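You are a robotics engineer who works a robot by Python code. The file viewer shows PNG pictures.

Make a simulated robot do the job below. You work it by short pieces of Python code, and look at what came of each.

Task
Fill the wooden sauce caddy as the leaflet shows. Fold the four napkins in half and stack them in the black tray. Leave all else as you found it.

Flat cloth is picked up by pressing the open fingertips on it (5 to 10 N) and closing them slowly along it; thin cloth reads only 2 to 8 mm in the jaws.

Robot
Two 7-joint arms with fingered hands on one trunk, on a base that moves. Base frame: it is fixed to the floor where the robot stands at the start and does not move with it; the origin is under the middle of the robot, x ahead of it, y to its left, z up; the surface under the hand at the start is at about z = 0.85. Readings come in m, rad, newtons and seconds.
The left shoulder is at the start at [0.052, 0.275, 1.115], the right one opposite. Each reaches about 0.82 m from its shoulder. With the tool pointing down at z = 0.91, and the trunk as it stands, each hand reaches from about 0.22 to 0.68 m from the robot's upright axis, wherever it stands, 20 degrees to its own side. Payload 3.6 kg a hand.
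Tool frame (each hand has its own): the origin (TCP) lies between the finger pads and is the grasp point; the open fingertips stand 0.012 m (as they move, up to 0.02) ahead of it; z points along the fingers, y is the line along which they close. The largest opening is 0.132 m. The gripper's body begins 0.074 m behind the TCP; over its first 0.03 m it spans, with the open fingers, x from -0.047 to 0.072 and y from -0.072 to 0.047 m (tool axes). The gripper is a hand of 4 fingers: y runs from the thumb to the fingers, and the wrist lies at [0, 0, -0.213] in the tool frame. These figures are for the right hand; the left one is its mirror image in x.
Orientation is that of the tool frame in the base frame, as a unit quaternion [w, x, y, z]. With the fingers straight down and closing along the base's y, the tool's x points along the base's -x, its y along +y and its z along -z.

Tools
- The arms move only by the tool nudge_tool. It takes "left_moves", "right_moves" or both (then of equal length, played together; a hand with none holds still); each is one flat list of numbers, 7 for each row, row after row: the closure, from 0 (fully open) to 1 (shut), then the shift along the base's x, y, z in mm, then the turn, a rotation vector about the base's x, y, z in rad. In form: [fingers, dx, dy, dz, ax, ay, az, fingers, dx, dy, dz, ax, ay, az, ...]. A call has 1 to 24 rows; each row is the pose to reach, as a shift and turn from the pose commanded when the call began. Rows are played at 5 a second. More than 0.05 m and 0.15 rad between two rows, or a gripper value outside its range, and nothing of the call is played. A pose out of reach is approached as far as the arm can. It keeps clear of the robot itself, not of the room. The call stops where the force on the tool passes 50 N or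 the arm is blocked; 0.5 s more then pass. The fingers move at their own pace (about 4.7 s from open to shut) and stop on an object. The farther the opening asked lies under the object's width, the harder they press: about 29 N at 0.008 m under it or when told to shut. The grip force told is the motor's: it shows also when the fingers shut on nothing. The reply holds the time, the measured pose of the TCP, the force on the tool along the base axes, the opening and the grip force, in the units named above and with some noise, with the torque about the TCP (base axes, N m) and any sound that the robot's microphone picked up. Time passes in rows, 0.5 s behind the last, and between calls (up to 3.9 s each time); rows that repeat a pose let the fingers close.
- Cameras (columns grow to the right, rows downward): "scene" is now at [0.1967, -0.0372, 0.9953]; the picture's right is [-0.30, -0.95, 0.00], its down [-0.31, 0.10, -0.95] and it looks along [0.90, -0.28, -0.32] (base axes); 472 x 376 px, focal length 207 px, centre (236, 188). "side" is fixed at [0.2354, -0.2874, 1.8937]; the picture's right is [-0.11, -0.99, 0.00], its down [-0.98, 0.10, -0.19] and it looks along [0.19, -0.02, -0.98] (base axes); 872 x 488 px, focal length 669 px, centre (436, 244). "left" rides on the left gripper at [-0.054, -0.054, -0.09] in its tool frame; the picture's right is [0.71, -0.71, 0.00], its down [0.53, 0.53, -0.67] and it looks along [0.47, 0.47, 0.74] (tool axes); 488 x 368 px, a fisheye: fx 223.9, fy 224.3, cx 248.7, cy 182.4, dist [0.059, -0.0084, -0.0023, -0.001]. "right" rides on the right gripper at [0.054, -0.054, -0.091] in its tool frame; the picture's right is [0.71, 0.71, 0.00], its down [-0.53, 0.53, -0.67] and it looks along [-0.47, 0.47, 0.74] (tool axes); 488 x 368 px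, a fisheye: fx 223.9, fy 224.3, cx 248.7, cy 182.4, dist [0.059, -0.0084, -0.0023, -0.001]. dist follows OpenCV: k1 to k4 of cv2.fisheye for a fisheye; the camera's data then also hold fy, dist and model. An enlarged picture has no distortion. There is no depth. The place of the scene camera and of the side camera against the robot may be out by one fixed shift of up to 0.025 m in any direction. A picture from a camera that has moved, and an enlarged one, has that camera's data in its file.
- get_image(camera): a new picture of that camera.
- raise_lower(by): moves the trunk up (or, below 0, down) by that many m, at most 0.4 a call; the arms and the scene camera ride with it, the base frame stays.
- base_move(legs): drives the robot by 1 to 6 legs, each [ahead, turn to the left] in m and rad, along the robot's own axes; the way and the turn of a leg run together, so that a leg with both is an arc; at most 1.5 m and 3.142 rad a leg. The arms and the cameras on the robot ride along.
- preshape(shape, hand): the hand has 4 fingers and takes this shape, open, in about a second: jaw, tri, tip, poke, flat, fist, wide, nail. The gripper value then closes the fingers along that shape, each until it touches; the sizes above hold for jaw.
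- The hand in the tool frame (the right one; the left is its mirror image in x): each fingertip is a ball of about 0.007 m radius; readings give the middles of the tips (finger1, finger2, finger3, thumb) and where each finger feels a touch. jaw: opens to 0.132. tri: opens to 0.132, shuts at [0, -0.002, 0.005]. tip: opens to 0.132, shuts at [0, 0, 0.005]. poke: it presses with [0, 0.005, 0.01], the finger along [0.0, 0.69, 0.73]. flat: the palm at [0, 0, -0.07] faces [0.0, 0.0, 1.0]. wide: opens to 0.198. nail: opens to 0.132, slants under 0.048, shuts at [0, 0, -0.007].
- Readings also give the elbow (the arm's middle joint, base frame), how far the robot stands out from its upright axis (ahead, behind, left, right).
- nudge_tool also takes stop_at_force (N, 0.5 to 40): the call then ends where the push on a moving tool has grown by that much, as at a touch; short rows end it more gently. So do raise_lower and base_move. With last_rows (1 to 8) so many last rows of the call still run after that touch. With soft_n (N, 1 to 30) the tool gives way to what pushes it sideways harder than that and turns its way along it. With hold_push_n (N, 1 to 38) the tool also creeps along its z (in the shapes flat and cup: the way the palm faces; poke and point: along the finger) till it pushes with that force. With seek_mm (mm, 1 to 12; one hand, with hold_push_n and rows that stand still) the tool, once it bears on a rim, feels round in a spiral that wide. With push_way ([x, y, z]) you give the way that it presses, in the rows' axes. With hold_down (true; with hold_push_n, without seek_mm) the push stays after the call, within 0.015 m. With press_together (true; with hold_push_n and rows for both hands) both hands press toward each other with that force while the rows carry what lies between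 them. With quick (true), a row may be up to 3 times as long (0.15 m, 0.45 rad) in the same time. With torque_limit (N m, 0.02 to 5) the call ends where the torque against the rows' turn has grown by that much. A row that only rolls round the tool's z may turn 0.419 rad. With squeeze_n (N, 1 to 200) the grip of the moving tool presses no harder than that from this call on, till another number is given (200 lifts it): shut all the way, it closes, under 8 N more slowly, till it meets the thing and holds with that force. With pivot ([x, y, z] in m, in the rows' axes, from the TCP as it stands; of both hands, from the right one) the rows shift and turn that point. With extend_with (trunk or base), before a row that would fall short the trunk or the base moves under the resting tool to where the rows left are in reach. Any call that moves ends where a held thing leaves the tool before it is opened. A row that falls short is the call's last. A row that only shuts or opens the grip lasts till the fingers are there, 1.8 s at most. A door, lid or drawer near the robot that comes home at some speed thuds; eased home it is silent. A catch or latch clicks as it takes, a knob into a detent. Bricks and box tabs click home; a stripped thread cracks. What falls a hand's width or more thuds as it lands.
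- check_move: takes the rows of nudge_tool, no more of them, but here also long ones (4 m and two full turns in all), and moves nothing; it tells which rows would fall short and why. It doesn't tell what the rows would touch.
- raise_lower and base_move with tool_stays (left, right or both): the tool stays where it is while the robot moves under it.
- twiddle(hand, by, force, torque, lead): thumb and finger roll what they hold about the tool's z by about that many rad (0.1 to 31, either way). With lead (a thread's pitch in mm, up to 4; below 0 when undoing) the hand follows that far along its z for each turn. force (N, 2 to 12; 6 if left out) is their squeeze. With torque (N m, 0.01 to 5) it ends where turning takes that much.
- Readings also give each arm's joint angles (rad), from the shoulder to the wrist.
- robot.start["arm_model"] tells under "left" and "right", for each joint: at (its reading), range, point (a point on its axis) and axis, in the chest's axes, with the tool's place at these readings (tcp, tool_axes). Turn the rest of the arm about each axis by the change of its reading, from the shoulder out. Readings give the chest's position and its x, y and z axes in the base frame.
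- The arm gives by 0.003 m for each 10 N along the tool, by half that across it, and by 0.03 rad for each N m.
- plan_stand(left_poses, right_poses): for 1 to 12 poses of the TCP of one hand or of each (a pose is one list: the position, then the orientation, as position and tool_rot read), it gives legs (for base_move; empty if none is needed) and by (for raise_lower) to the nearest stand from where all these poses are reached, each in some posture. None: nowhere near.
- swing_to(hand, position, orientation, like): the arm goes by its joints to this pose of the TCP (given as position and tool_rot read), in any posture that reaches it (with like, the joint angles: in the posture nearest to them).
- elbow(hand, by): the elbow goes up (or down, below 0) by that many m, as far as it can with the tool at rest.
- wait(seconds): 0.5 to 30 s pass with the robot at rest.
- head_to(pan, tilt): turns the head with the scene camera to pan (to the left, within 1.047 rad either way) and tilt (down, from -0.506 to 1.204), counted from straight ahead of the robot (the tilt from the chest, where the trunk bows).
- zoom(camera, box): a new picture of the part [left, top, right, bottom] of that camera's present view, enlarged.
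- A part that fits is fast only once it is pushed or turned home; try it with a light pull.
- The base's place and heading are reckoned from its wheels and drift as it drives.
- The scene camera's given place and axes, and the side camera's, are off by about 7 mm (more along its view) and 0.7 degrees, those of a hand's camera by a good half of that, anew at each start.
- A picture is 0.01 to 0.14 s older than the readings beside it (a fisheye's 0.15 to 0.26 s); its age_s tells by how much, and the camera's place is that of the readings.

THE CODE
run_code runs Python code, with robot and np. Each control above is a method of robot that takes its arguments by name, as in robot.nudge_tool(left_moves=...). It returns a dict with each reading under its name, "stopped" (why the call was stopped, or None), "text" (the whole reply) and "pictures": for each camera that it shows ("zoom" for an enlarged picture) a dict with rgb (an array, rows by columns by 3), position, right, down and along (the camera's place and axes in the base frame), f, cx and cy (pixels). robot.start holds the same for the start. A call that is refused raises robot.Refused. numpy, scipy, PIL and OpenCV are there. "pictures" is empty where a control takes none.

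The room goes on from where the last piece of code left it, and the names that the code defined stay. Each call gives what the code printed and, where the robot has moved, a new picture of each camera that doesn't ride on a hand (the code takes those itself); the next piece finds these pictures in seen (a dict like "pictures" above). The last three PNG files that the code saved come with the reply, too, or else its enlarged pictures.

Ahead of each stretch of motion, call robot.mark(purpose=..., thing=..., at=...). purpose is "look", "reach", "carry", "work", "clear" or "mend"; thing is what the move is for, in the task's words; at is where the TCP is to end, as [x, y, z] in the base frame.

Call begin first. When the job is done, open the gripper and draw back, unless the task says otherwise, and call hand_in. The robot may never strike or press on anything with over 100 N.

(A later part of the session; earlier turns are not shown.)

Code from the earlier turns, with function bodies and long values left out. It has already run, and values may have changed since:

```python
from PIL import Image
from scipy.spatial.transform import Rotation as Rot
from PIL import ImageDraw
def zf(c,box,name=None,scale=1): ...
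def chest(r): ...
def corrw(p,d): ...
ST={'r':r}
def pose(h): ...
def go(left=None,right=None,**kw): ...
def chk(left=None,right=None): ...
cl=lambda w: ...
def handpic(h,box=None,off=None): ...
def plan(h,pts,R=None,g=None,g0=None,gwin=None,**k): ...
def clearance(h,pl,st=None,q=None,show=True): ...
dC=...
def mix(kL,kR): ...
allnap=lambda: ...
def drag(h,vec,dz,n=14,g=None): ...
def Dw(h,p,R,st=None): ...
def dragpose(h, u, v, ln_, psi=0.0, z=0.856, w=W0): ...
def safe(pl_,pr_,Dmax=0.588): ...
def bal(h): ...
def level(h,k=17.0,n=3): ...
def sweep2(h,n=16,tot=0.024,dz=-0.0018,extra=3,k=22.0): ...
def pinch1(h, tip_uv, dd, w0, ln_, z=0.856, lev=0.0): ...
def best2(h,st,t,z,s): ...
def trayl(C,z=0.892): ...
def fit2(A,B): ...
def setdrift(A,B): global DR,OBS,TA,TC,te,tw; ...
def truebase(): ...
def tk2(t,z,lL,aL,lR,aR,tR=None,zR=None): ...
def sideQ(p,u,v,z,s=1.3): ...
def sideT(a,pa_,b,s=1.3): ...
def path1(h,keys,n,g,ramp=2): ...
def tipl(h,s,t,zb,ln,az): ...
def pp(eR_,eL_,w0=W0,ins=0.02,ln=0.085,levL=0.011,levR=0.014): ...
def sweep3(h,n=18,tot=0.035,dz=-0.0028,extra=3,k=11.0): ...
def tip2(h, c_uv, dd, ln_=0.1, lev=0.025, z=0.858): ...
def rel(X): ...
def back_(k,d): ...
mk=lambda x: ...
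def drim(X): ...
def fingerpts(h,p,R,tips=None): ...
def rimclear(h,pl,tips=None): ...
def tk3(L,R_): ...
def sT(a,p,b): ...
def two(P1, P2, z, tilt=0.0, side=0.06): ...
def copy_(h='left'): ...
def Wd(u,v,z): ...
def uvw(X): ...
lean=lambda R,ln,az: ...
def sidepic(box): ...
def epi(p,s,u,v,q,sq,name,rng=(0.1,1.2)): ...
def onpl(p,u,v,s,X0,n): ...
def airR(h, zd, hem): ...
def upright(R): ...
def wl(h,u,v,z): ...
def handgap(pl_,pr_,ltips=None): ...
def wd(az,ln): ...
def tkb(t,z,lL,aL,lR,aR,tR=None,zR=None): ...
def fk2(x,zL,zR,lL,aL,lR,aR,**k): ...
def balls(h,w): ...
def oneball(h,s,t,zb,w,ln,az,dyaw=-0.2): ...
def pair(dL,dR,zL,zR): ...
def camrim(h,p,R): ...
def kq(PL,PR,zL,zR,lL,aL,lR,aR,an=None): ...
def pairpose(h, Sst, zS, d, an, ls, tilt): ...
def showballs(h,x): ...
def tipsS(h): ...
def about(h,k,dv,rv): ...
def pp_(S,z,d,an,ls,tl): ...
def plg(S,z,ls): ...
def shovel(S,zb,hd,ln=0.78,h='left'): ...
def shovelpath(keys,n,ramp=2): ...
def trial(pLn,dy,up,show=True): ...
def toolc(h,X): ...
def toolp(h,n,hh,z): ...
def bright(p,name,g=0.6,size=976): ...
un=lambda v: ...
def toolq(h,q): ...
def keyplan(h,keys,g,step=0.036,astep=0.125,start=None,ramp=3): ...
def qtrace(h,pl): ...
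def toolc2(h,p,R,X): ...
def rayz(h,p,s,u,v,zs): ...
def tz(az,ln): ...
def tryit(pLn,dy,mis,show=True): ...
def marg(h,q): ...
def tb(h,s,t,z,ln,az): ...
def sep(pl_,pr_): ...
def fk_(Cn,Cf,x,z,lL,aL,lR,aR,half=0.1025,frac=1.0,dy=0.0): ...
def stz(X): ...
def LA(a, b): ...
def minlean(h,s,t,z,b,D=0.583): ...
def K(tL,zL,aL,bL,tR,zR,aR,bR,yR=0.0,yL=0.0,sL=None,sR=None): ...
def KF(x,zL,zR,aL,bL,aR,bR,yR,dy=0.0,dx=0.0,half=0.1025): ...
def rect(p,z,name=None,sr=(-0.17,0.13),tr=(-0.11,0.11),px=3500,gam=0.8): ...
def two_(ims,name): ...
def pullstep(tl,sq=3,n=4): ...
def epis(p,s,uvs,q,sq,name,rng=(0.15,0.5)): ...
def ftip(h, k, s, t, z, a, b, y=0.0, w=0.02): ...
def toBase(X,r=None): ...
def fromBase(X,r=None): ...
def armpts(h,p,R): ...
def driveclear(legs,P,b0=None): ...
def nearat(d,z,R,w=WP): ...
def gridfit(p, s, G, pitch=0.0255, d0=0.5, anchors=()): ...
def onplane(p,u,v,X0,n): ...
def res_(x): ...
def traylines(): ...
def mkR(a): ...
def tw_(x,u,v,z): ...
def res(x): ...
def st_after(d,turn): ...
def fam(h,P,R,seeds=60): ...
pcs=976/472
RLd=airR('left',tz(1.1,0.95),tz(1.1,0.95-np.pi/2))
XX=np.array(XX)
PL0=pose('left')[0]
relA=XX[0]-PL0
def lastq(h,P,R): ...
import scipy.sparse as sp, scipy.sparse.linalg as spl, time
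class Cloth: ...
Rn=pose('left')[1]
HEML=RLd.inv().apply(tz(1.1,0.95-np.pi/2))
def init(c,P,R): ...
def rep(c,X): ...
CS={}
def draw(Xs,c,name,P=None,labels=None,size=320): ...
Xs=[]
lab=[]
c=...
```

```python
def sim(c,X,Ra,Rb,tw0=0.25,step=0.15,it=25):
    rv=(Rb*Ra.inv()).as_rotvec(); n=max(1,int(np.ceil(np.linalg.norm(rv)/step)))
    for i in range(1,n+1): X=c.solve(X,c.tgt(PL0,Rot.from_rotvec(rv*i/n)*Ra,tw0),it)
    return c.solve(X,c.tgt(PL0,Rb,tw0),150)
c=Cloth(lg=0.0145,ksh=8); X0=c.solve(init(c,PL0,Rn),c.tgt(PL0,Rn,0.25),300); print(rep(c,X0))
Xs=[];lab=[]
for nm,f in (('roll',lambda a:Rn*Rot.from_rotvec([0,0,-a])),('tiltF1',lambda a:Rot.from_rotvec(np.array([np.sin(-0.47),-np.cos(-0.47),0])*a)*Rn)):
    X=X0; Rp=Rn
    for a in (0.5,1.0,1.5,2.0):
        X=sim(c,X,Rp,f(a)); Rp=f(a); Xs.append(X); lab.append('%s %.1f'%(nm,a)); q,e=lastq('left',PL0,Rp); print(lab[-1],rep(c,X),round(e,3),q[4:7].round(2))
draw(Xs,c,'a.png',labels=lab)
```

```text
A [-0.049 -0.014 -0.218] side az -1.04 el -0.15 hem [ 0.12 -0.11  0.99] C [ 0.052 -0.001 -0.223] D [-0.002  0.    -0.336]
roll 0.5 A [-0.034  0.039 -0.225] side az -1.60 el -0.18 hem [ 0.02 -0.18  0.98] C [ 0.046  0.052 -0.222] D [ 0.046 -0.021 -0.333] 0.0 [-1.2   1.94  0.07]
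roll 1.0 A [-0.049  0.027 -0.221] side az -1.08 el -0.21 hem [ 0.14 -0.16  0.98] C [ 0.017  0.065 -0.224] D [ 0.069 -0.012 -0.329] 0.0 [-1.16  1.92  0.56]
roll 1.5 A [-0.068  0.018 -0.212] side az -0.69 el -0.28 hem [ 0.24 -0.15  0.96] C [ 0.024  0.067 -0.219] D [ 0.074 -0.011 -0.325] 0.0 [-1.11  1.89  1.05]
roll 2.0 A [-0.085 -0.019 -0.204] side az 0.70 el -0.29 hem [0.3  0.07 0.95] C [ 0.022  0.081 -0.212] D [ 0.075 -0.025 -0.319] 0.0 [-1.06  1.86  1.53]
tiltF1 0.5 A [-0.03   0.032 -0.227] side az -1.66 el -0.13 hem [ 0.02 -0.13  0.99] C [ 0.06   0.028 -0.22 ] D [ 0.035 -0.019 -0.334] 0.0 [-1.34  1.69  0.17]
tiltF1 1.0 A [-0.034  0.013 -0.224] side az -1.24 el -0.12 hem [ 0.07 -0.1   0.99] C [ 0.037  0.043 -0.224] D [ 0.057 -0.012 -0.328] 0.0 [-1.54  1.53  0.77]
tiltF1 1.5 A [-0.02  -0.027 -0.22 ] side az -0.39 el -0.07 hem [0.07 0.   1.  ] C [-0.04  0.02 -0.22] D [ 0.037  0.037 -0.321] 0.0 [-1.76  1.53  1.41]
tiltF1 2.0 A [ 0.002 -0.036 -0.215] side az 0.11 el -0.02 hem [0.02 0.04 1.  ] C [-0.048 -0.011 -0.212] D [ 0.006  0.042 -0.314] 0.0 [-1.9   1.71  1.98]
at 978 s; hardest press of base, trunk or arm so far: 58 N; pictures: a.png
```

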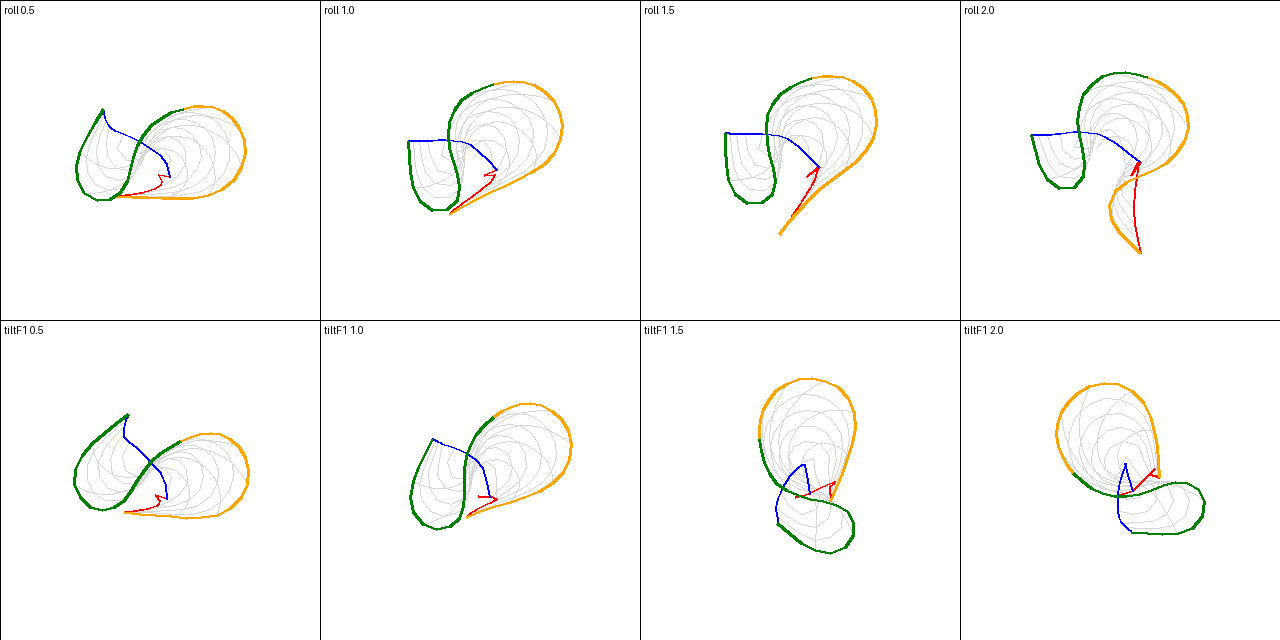

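```python
Xs=[];lab=[]
X=X0; Rp=Rn
for a in (-0.3,-0.6,-1.0,-1.5):
    Rb=Rn*Rot.from_rotvec([0,0,-a]); X=sim(c,X,Rp,Rb); Rp=Rb; Xs.append(X); lab.append('roll %.1f'%a); q,e=lastq('left',PL0,Rp); print(lab[-1],rep(c,X),round(e,3),q[4:7].round(2))
for lg,ksh,tw0 in ((0.0145,8,0.1),(0.013,4,0.35)):
    c2=Cloth(lg=lg,ksh=ksh); X=c2.solve(init(c2,PL0,Rn),c2.tgt(PL0,Rn,tw0),200); Rp=Rn
    for a in (1.5,1.9,2.3,2.7):
        Rb=Rn*Rot.from_rotvec([0,0,-a]); X=sim(c2,X,Rp,Rb,tw0); Rp=Rb; Xs.append(X); lab.append('%s roll %.1f'%((lg,ksh,tw0),a)); print(lab[-1],rep(c2,X))
draw(Xs,c,'a.png',labels=lab)
```

```text
roll -0.3 A [-0.048 -0.047 -0.216] side az -0.52 el -0.17 hem [ 0.18 -0.02  0.98] C [ 0.044 -0.025 -0.223] D [-0.036  0.015 -0.335] 0.0 [-1.23  1.96 -0.72]
roll -0.6 A [ 0.065  0.005 -0.22 ] side az -2.46 el -0.24 hem [-0.2  -0.13  0.97] C [ 0.034 -0.049 -0.219] D [-0.044  0.025 -0.334] 0.0 [-1.23  1.96 -1.02]
roll -1.0 A [ 0.062 -0.015 -0.217] side az -2.81 el -0.25 hem [-0.24 -0.06  0.97] C [ 0.031 -0.049 -0.222] D [-0.043  0.035 -0.331] 0.0 [-1.23  1.96 -1.42]
roll -1.5 A [ 0.072 -0.019 -0.206] side az -2.86 el -0.33 hem [-0.31 -0.08  0.95] C [ 0.024 -0.031 -0.22 ] D [-0.045  0.036 -0.327] 0.0 [-1.23  1.96 -1.92]
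(0.0145, 8, 0.1) roll 1.5 A [-0.063  0.006 -0.215] side az -0.60 el -0.25 hem [ 0.23 -0.1   0.97] C [ 0.021  0.067 -0.219] D [ 0.072  0.003 -0.326]
(0.0145, 8, 0.1) roll 1.9 A [-0.075 -0.002 -0.208] side az -0.32 el -0.31 hem [ 0.29 -0.07  0.95] C [ 0.016  0.073 -0.215] D [ 0.078  0.004 -0.322]
(0.0145, 8, 0.1) roll 2.3 A [-0.072 -0.044 -0.203] side az 1.17 el -0.25 hem [0.24 0.17 0.96] C [ 0.01   0.085 -0.211] D [ 0.08  -0.011 -0.318]
(0.0145, 8, 0.1) roll 2.7 A [-0.026 -0.061 -0.207] side az 2.28 el -0.10 hem [0.03 0.16 0.99] C [-0.002  0.094 -0.207] D [ 0.073 -0.013 -0.316]
(0.013, 4, 0.35) roll 1.5 A [ 0.003  0.049 -0.219] side az -2.08 el -0.18 hem [-0.07 -0.16  0.98] C [ 0.015  0.062 -0.222] D [ 0.06  -0.024 -0.328]
(0.013, 4, 0.35) roll 1.9 A [ 0.008  0.053 -0.213] side az -2.25 el -0.20 hem [-0.11 -0.16  0.98] C [-0.031  0.061 -0.214] D [ 0.052 -0.02  -0.326]
(0.013, 4, 0.35) roll 2.3 A [ 0.013  0.056 -0.208] side az -2.41 el -0.20 hem [-0.13 -0.15  0.98] C [-0.043  0.035 -0.213] D [ 0.04  -0.021 -0.323]
(0.013, 4, 0.35) roll 2.7 A [ 0.019  0.061 -0.209] side az -2.48 el -0.19 hem [-0.14 -0.13  0.98] C [-0.036  0.035 -0.212] D [ 0.036 -0.019 -0.321]
at 978 s; hardest press of base, trunk or arm so far: 58 N; pictures: a.png
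```

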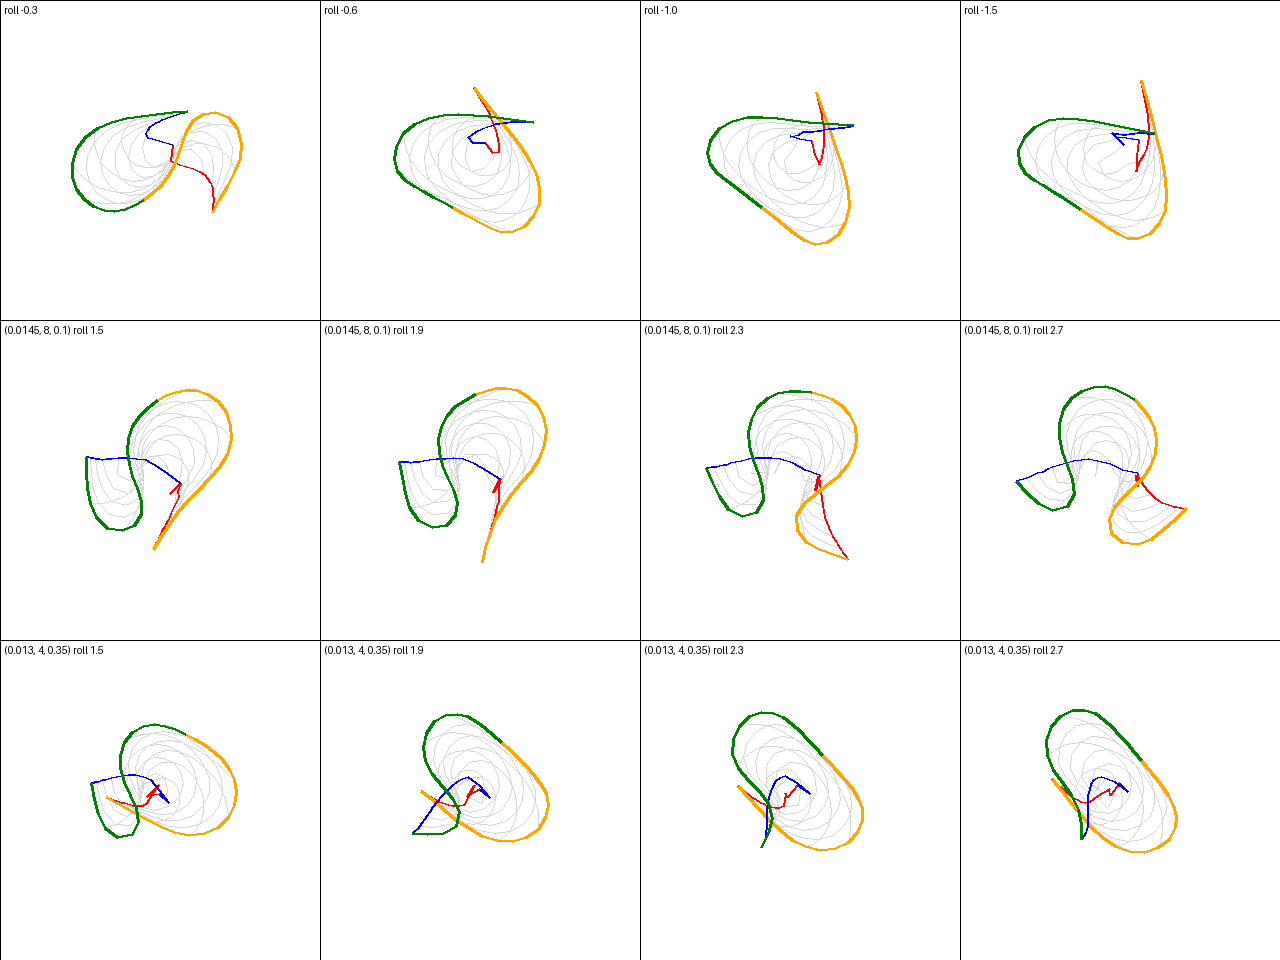

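```python
def info(c,X):
    G=X.reshape(c.N,c.N,3); A=G[-1,0]; sd=G[-1,3]-A; far=(np.linalg.norm(c.U-[c.L,0],axis=1)>0.11)&(c.U[:,1]>0.06)
    return np.r_[(A-PL0)[:2],np.arctan2(sd[1],sd[0]),np.linalg.norm(X[far]-G[-2,1],axis=1).min()]
RLp=lambda lam,a,az=1.1: airR('left',tz(az,lam),tz(az,lam-np.pi/2))*Rot.from_rotvec([0,0,-a])
Xs=[];lab=[]
for lg,ksh,tw0 in ((0.0145,8,0.25),(0.013,4,0.35)):
    c2=Cloth(N=17,lg=lg,ksh=ksh); Xb=c2.solve(init(c2,PL0,Rn),c2.tgt(PL0,Rn,tw0),200); print(lg,info(c2,Xb).round(3))
    for lam in (0.5,0.95,1.35):
        X=sim(c2,Xb,Rn,RLp(lam,0),tw0); Rp=RLp(lam,0); out=[info(c2,X)]
        for a in (-0.15,-0.3,-0.4,-0.5,-0.6,-0.75,-0.9,-1.2):
            X=sim(c2,X,Rp,RLp(lam,a),tw0); Rp=RLp(lam,a); out.append(info(c2,X))
        print(lam); print(np.array(out).T.round(2))
```

```text
0.0145 [-0.058 -0.021 -1.011  0.056]
0.5
[[-0.05 -0.04 -0.04 -0.03 -0.03 -0.03 -0.03 -0.03 -0.03]
 [-0.03 -0.04 -0.05 -0.05 -0.05 -0.05 -0.05 -0.05 -0.05]
 [-0.88 -0.73 -0.61 -0.55 -0.51 -0.48 -0.44 -0.54 -0.57]
 [ 0.05  0.05  0.05  0.05  0.05  0.05  0.05  0.05  0.05]]
0.95
[[-0.06 -0.06 -0.05 -0.05 -0.05 -0.05 -0.04 -0.04  0.01]
 [-0.02 -0.03 -0.03 -0.03 -0.04 -0.04 -0.05 -0.05 -0.1 ]
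 [-1.01 -0.94 -0.87 -0.81 -0.76 -0.71 -0.57 -0.49  0.73]
 [ 0.06  0.06  0.06  0.06  0.06  0.06  0.06  0.06  0.05]]
1.35
[[-0.03  0.05  0.05  0.05  0.05  0.05  0.05  0.05  0.04]
 [-0.08 -0.03 -0.03 -0.03 -0.03 -0.03 -0.03 -0.03 -0.03]
 [ 0.23  3.14 -3.14 -3.13 -3.13 -3.14  3.12  3.11  3.06]
 [ 0.05  0.01  0.01  0.01  0.01  0.01  0.01  0.01  0.01]]
0.013 [-0.048 -0.02  -1.003  0.045]
0.5
[[ 0.09  0.02  0.01  0.01  0.01  0.01  0.01  0.01  0.02]
 [-0.02  0.05  0.05  0.05  0.05  0.05  0.05  0.05  0.05]
 [ 2.57 -1.04 -0.84 -0.77 -0.74 -0.73 -0.74 -0.82 -1.01]
 [ 0.05  0.01  0.01  0.    0.    0.    0.    0.    0.01]]
0.95
[[-0.05  0.01  0.05  0.05  0.05  0.05  0.05  0.05  0.06]
 [-0.04 -0.08  0.03  0.03  0.03  0.03  0.03  0.03  0.02]
 [-0.73  0.58 -1.83 -1.81 -1.8  -1.81 -1.82 -1.87 -2.03]
 [ 0.05  0.04  0.01  0.01  0.    0.    0.    0.    0.  ]]
1.35
[[-0.03  0.06  0.06  0.06  0.06  0.06  0.06  0.06  0.06]
 [-0.07 -0.01 -0.01 -0.01 -0.01 -0.01 -0.01 -0.01 -0.02]
 [ 0.24 -2.72 -2.7  -2.7  -2.7  -2.72 -2.75 -2.82 -2.98]
 [ 0.03  0.01  0.01  0.01  0.01  0.01  0.01  0.01  0.  ]]
at 978 s; hardest press of base, trunk or arm so far: 58 N; pictures: none, as the robot has not moved
```

```python
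def RL2(lam,tilt,phi):
    az=1.1+phi; R=airR('left',tz(az,lam),tz(az,lam-np.pi/2)); f1=az-np.pi/2
    return Rot.from_rotvec(np.array([np.sin(f1),-np.cos(f1),0])*tilt)*R
Xs=[];lab=[]
for lg,ksh,tw0,N in ((0.0145,8,0.25,19),(0.013,4,0.35,19),(0.014,8,0.1,21)):
    c2=Cloth(N=N,lg=lg,ksh=ksh); Xb=c2.solve(init(c2,PL0,Rn),c2.tgt(PL0,Rn,tw0),200); print(lg,info(c2,Xb).round(3))
    for lam,tilt in ((0.4,0),(0.1,0),(0.1,-0.2),(0.1,0.28)):
        X=sim(c2,Xb,Rn,RL2(lam,tilt,0),tw0); print('   ',lam,tilt,info(c2,X).round(3))
        if N==19: Xs.append(X); lab.append(str((lg,lam,tilt)))
draw(Xs,c,'a.png',labels=lab)
for P in ([0.635,-0.2,1.305],[0.62,-0.17,1.305]):
  for lam,tilt,phi in ((0.1,-0.1,1.5),(0.3,-0.1,1.5),(0.45,-0.1,1.4)):
    pl_=plan('left',[P],RL2(lam,tilt,phi),1.0); print(P,lam,len(pl_),qtrace('left',pl_)[-1].round(2),round(max(Dw('left',p,R) for _,p,R in pl_),3)); chk(pl_)
```

```text
0.0145 [-0.049 -0.014 -1.044  0.044]
    0.4 0 [-0.005 -0.056  0.109  0.042]
    0.1 0 [ 0.016 -0.057  0.602  0.041]
    0.1 -0.2 [ 0.012 -0.054  0.58   0.041]
    0.1 0.28 [ 0.022 -0.058  0.65   0.043]
0.013 [-0.036 -0.02  -0.855  0.033]
    0.4 0 [ 0.037 -0.045  0.95   0.04 ]
    0.1 0 [ 0.022 -0.044  0.857  0.032]
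    0.1 -0.2 [ 0.02  -0.041  0.854  0.031]
    0.1 0.28 [ 0.031 -0.044  0.949  0.036]
0.014 [-0.051 -0.006 -1.07   0.042]
    0.4 0 [-0.022 -0.045 -0.195  0.033]
    0.1 0 [ 0.003 -0.055  0.373  0.037]
    0.1 -0.2 [-0.003 -0.053  0.335  0.034]
    0.1 0.28 [ 0.008 -0.054  0.426  0.034]
[0.635, -0.2, 1.305] 0.1 16 [ 2.44  0.44 -2.52  0.63 -0.12  1.91  0.8   0.    0.  ] 0.615
left hand would fall short: row 4, 5, 6, 7, 8, 9, 10, 11, 12, 13, 14, 15, 16 (row 4: the arm would meet the robot's body; short by 0.0 m and 0.07 rad; another posture of the arm reaches the last pose; with extend_with the robot looks for a place from which the rows are in reach)
[0.635, -0.2, 1.305] 0.3 15 [ 2.29  0.33 -2.52  0.29 -0.12  1.96  0.77  0.05  0.35] 0.633
left hand would fall short: row 4, 5, 6, 7, 8, 9, 10, 11, 12, 13, 14, 15 (row 4: the arm would meet the robot's body; short by 0.001 m and 0.14 rad; the last pose is in reach with the trunk moved by 0.2 m; with extend_with the robot looks for a place from which the rows are in reach)
[0.635, -0.2, 1.305] 0.45 14 [ 2.34  0.35 -2.52  0.45 -0.15  1.96  0.67  0.06  0.5 ] 0.645
left hand would fall short: row 4, 5, 6, 7, 8, 9, 10, 11, 12, 13, 14 (row 4: the arm would meet the robot's body; short by 0.001 m and 0.175 rad; the last pose is in reach with the trunk moved by 0.15 m; with extend_with the robot looks for a place from which the rows are in reach)
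[0.62, -0.17, 1.305] 0.1 16 [ 2.54  0.56 -2.52  0.89 -0.16  1.8   0.8   0.    0.  ] 0.601
left hand would fall short: row 5, 6, 7, 8, 9, 10, 11, 12, 13, 14, 15, 16 (row 5: the arm would meet the robot's body; short by 0.002 m and 0.105 rad; another posture of the arm reaches the last pose; with extend_with the robot looks for a place from which the rows are in reach)
[0.62, -0.17, 1.305] 0.3 15 [ 2.35  0.41 -2.52  0.48 -0.14  1.96  0.75  0.04  0.22] 0.615
left hand would fall short: row 4, 5, 6, 7, 8, 9, 10, 11, 12, 13, 14, 15 (row 4: the arm would meet the robot's body; short by 0.002 m and 0.105 rad; the last pose is in reach with the trunk moved by 0.1 m; with extend_with the robot looks for a place from which the rows are in reach)
[0.62, -0.17, 1.305] 0.45 14 [ 2.27  0.32 -2.52  0.25 -0.2   1.96  0.61  0.08  0.48] 0.625
left hand would fall short: row 4, 5, 6, 7, 8, 9, 10, 11, 12, 13, 14 (row 4: the arm would meet the robot's body; short by 0.003 m and 0.14 rad; the last pose is in reach with the trunk moved by 0.2 m; with extend_with the robot looks for a place from which the rows are in reach)
at 978 s; hardest press of base, trunk or arm so far: 58 N; pictures: scene, side, a.png
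```

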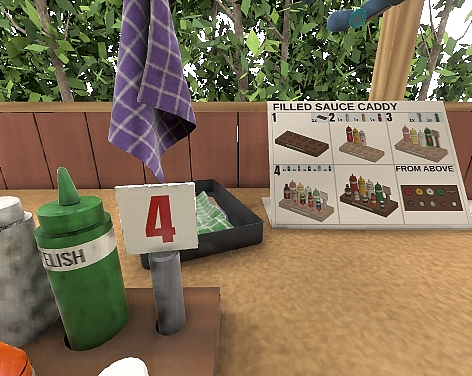

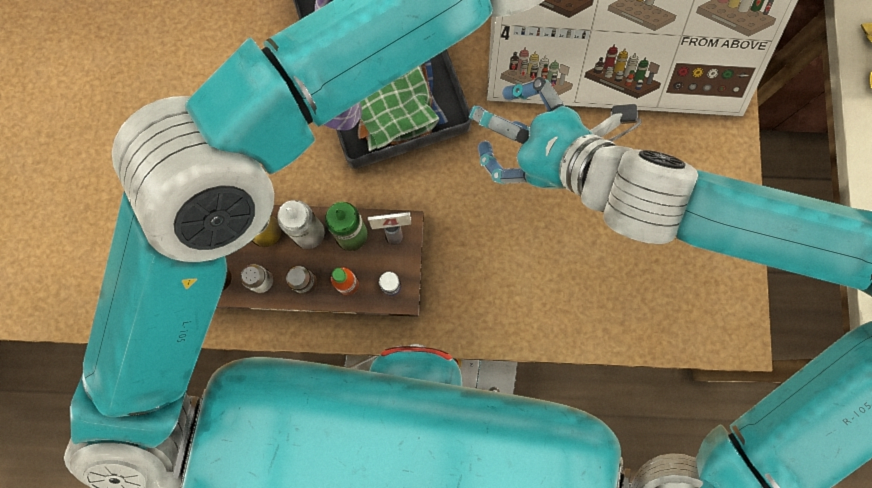

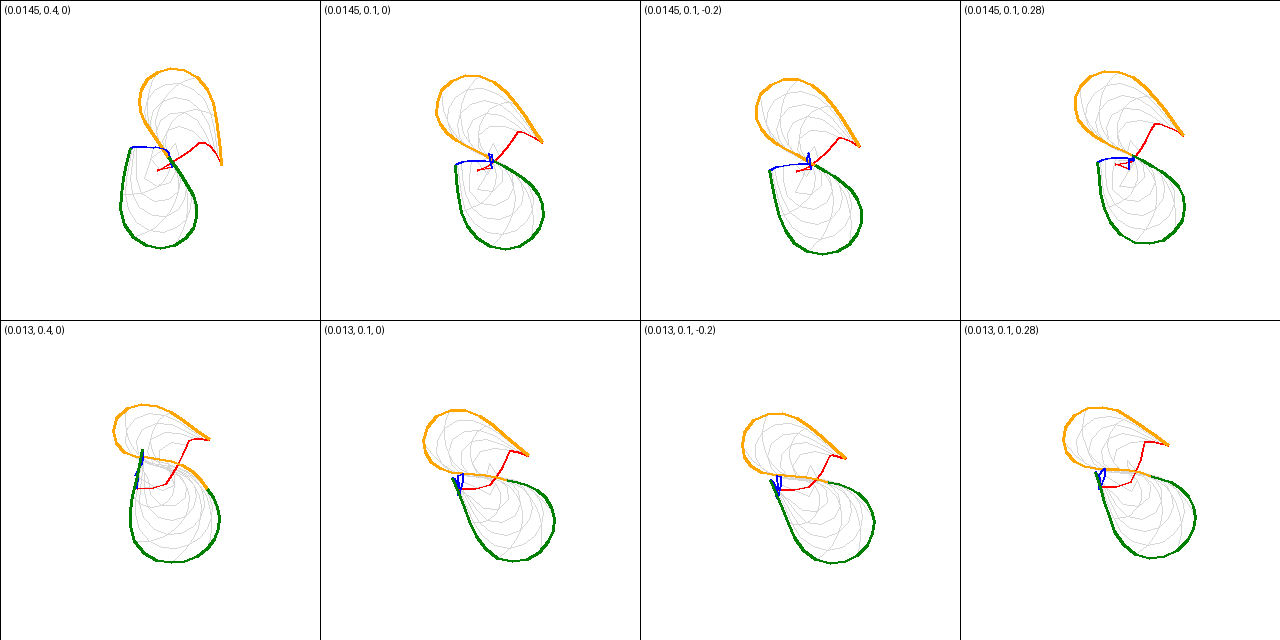

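```python
for P in ([0.60,-0.11,1.31],[0.60,-0.07,1.31],[0.62,-0.09,1.305]):
  for lam,tilt,phi in ((0.1,-0.15,1.9),(0.0,-0.15,1.9)):
    Rt=RL2(lam,tilt,phi); pl_=plan('left',[P],Rt,1.0,rwin=(0.1,1)); q=qtrace('left',pl_); print(P,lam,len(pl_),q[-1].round(2),round(max(Dw('left',p,R) for _,p,R in pl_),3),q[:,1].min().round(2)); chk(pl_)
for A_ in ([0.59,-0.16,1.09],[0.59,-0.12,1.09]):
  for az in (0.4,0.7,1.0):
    R=airR('right',tz(az,1.15),[0.1,0.1,0.95]); A_=np.array(A_); pr_=plan('right',[A_-0.06*tz(az,1.15),A_+0.02*tz(az,1.15)],R,cl(0.046)); q=qtrace('right',pr_); print(A_,az,q[-1].round(2),clearance('right',pr_,show=False)[1].round(3)); chk(None,pr_)
```

```text
[0.6, -0.11, 1.31] 0.1 20 [ 2.66  0.81 -2.52  1.19 -0.23  1.67  1.18  0.    0.  ] 0.586 0.22
left hand would fall short: row 8, 9, 10, 11, 12, 13, 14 (row 8: joint 3, 6 at its end (1 is at the shoulder); short by 0.002 m and 0.052 rad; another posture of the arm reaches the last pose; with extend_with the robot looks for a place from which the rows are in reach)
[0.6, -0.11, 1.31] 0.0 21 [ 2.73  0.86 -2.52  1.29 -0.28  1.55  1.22  0.    0.  ] 0.58 0.24
every row is in reach
[0.6, -0.07, 1.31] 0.1 20 [ 2.68  0.91 -2.52  1.23 -0.3   1.69  1.16  0.    0.  ] 0.576 0.27
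left hand would fall short: row 10, 11 (row 10: joint 3, 6 at its end (1 is at the shoulder); short by 0.003 m and 0.07 rad; another posture of the arm reaches the last pose; with extend_with the robot looks for a place from which the rows are in reach)
[0.6, -0.07, 1.31] 0.0 21 [ 2.74  0.96 -2.52  1.33 -0.36  1.58  1.2   0.    0.  ] 0.571 0.31
every row is in reach
[0.62, -0.09, 1.305] 0.1 20 [ 2.61  0.83 -2.52  1.12 -0.26  1.7   1.13  0.    0.  ] 0.587 0.24
left hand would fall short: row 9, 10, 11, 12, 13, 14 (row 9: joint 3, 6 at its end (1 is at the shoulder); short by 0.005 m and 0.14 rad; another posture of the arm reaches the last pose; with extend_with the robot looks for a place from which the rows are in reach)
[0.62, -0.09, 1.305] 0.0 21 [ 2.67  0.88 -2.52  1.24 -0.31  1.57  1.17  0.    0.  ] 0.581 0.26
every row is in reach
[ 0.59 -0.16  1.09] 0.4 [ 1.8   0.24 -1.5   1.76 -2.66  1.18  2.44  0.    0.  ] [0.054 0.053 0.116 0.1  ]
every row is in reach
[ 0.59 -0.16  1.09] 0.7 [ 1.67  0.36 -1.43  1.79 -2.68  0.86  2.2   0.    0.  ] [0.062 0.054 0.134 0.097]
every row is in reach
[ 0.59 -0.16  1.09] 1.0 [ 1.62  0.44 -1.41  1.72 -2.43  0.48  1.83  0.    0.  ] [0.074 0.06  0.156 0.107]
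every row is in reach
[ 0.59 -0.12  1.09] 0.4 [ 1.85  0.12 -1.51  1.63 -2.62  1.16  2.45  0.    0.  ] [0.052 0.051 0.113 0.09 ]
every row is in reach
[ 0.59 -0.12  1.09] 0.7 [ 1.72  0.24 -1.44  1.68 -2.66  0.86  2.22  0.    0.  ] [0.057 0.056 0.129 0.096]
every row is in reach
[ 0.59 -0.12  1.09] 1.0 [ 1.66  0.32 -1.42  1.62 -2.44  0.49  1.87  0.    0.  ] [0.066 0.059 0.149 0.099]
every row is in reach
at 978 s; hardest press of base, trunk or arm so far: 58 N; pictures: scene, side
```

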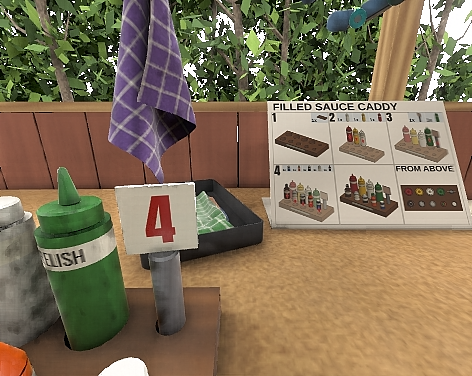

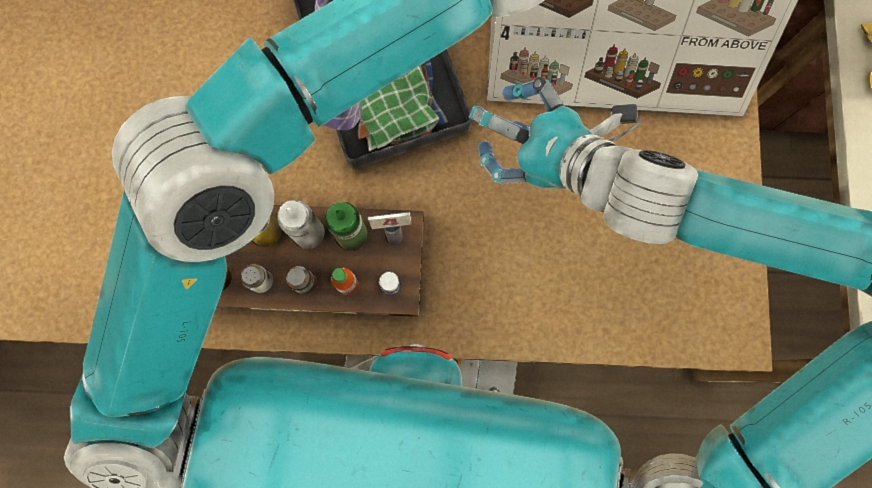

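```python
PLe=np.array([0.605,-0.115,1.305])
kl=[(PL0*0.55+PLe*0.45,RL2(0.5,0.03,0.15)),(PL0*0.15+PLe*0.85,RL2(0.12,-0.02,0.7)),(PLe,RL2(0.0,-0.12,1.8))]
pl_=keyplan('left',kl,1.0,step=0.03,astep=0.125); n=len(pl_)
RRa=airR('right',tz(0.75,1.12),[0.3,0.25,0.92]); Pm=np.array([0.523,-0.240,1.135])
pr_=plan('right',[Pm],RRa,cl(0.046),n=n)
q=qtrace('left',pl_); print(n,q[::3].round(2),q[-1].round(2)); print(handgap(pl_,pr_)); print(safe(pl_,pr_)); print(qtrace('right',pr_)[-1].round(2))
```

```text
21 [[ 2.46  0.32 -2.11  0.97 -1.22  1.96 -0.41  0.    0.  ]
 [ 2.46  0.5  -2.03  1.02 -1.06  1.94 -0.32  0.    0.  ]
 [ 2.46  0.68 -1.99  1.1  -0.89  1.89 -0.08  0.    0.  ]
 [ 2.45  0.79 -2.01  1.11 -0.73  1.87  0.2   0.    0.  ]
 [ 2.45  0.85 -2.05  1.11 -0.61  1.84  0.5   0.    0.  ]
 [ 2.5   0.9  -2.12  1.18 -0.53  1.74  0.84  0.    0.  ]
 [ 2.57  0.93 -2.21  1.25 -0.5   1.65  1.17  0.    0.  ]] [ 2.58  0.93 -2.23  1.27 -0.49  1.63  1.27  0.    0.  ]
[0.124 0.139 0.15  0.161 0.165 0.168 0.17  0.172 0.174 0.177 0.179 0.179 0.178 0.176 0.175 0.173 0.172 0.17  0.169 0.168 0.167]
left Dmax 0.559 q2min 0.32 clear [0.311 0.277 0.363 0.339] g 1.0 1.0
right Dmax 0.316 q2min 0.73 clear [0.105 0.09  0.172 0.197] g 0.65 0.65
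every row is in reach
True
[ 1.68  0.73 -1.31  2.26 -2.5   0.95  2.19  0.    0.  ]
at 978 s; hardest press of base, trunk or arm so far: 58 N; pictures: scene, side
```

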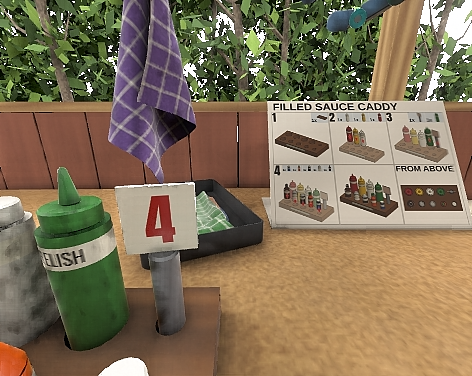

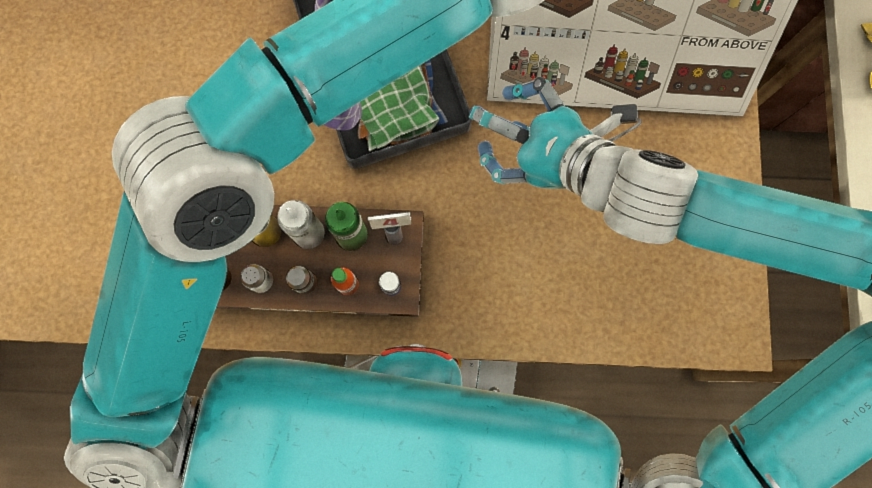

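```python
robot.mark(purpose='reach',thing='purple napkin (second corner)',at=list(Pm))
r=go(pl_,pr_)
r=robot.wait(seconds=1.5); ST['r']=r
pr=handpic('right',[160,60,340,240]); pl=handpic('left'); pc=corrw(zf('scene',[50,0,250,200]),dC)
bright(pl,'a.png',0.7); bright(pr,'b.png',0.7); bright(pc,'c.png',0.7)
```

```text
left t 982.3 pos [0.6046, -0.1143, 1.3054] zdir [-0.036 -0.113 -0.993] yaw 2.114 F [-0.2, 0.4, 0.1] w 0.0 grip 25.1 q [2.564, 0.944, -2.18, 1.262, -0.517, 1.655, 1.295]
right t 982.3 pos [0.5239, -0.2402, 1.1346] zdir [ 0.66   0.616 -0.43 ] yaw 1.146 F [-0.6, 0.1, -1.1] w 0.0456 grip 0.1 q [1.677, 0.726, -1.307, 2.267, -2.506, 0.949, 2.176]
left joints allow a turn about the tool's z of: [4.538, -1.92]
right joints allow a turn about the tool's z of: [1.92, -5.934]
hardest press of base, trunk or arm so far: 58 N
stops so far: 2
at 984 s; hardest press of base, trunk or arm so far: 58 N; pictures: scene, side, a.png, b.png, c.png
```

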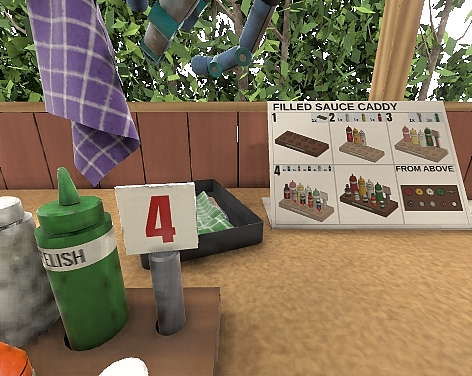

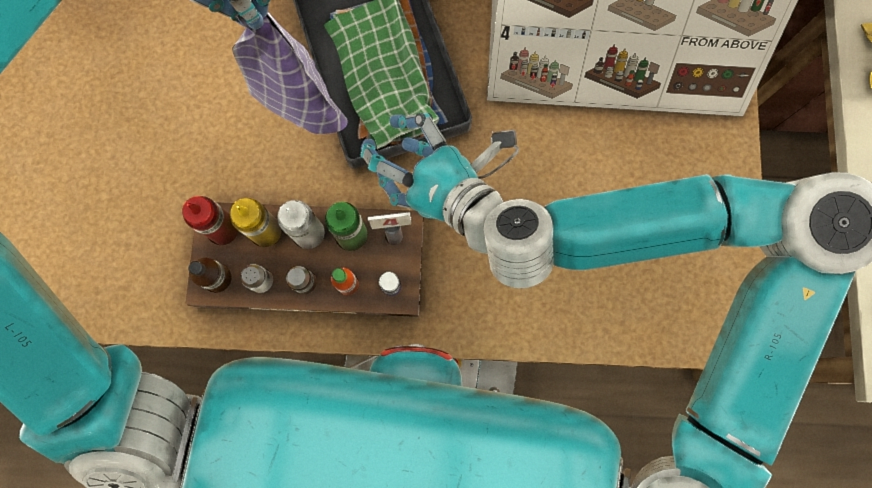

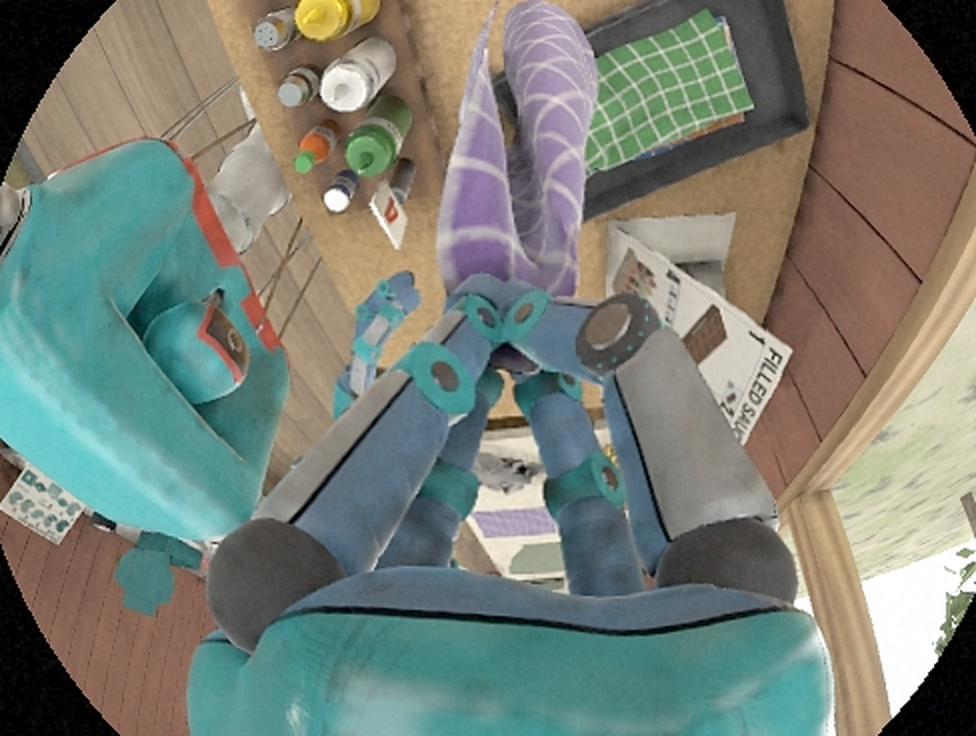

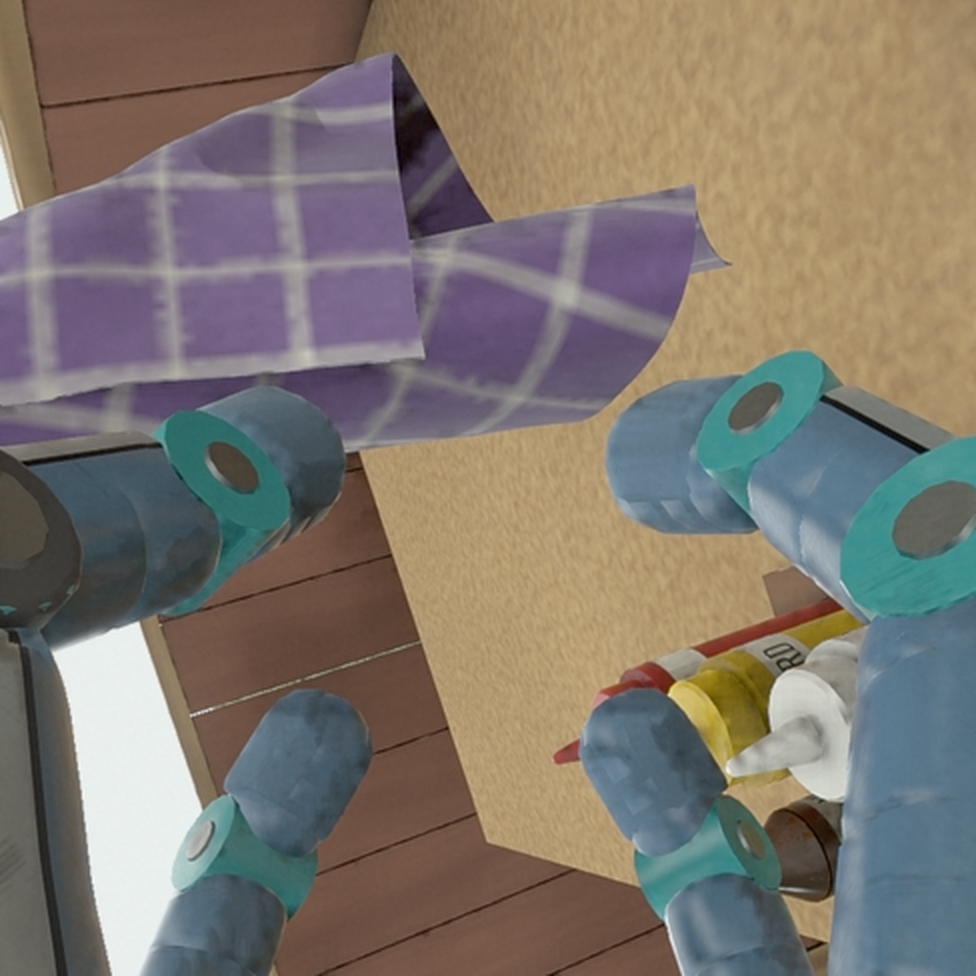

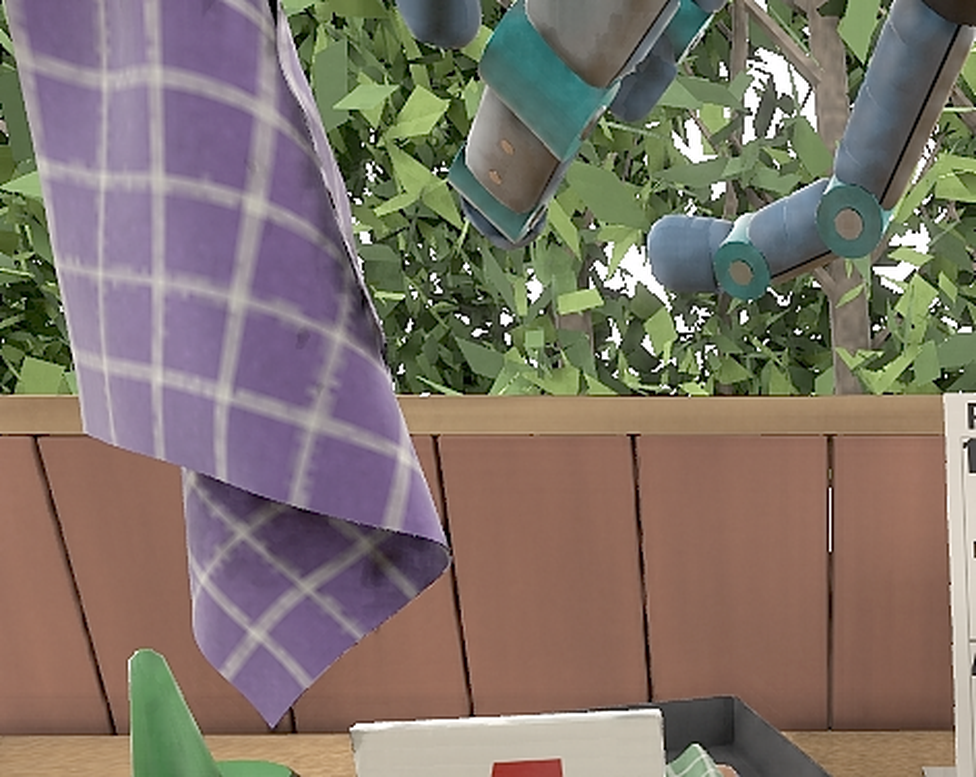

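```python
pr=handpic('right',[160,60,340,240]); pc=corrw(zf('scene',[90,40,170,130]),dC); pz=sidepic([210,0,400,150])
epis(pr,2,[(423,358),(412,262),(398,178),(393,55),(693,186),(300,357)],pc,pcs,'a.png',rng=(0.12,0.3)); epis(pr,2,[(423,358),(412,262),(398,178),(393,55),(693,186)],pz,1300/872,'b.png',rng=(0.12,0.3)); bright(pr,'c.png',0.7)
```

```text
at 984 s; hardest press of base, trunk or arm so far: 58 N; pictures: a.png, b.png, c.png
```

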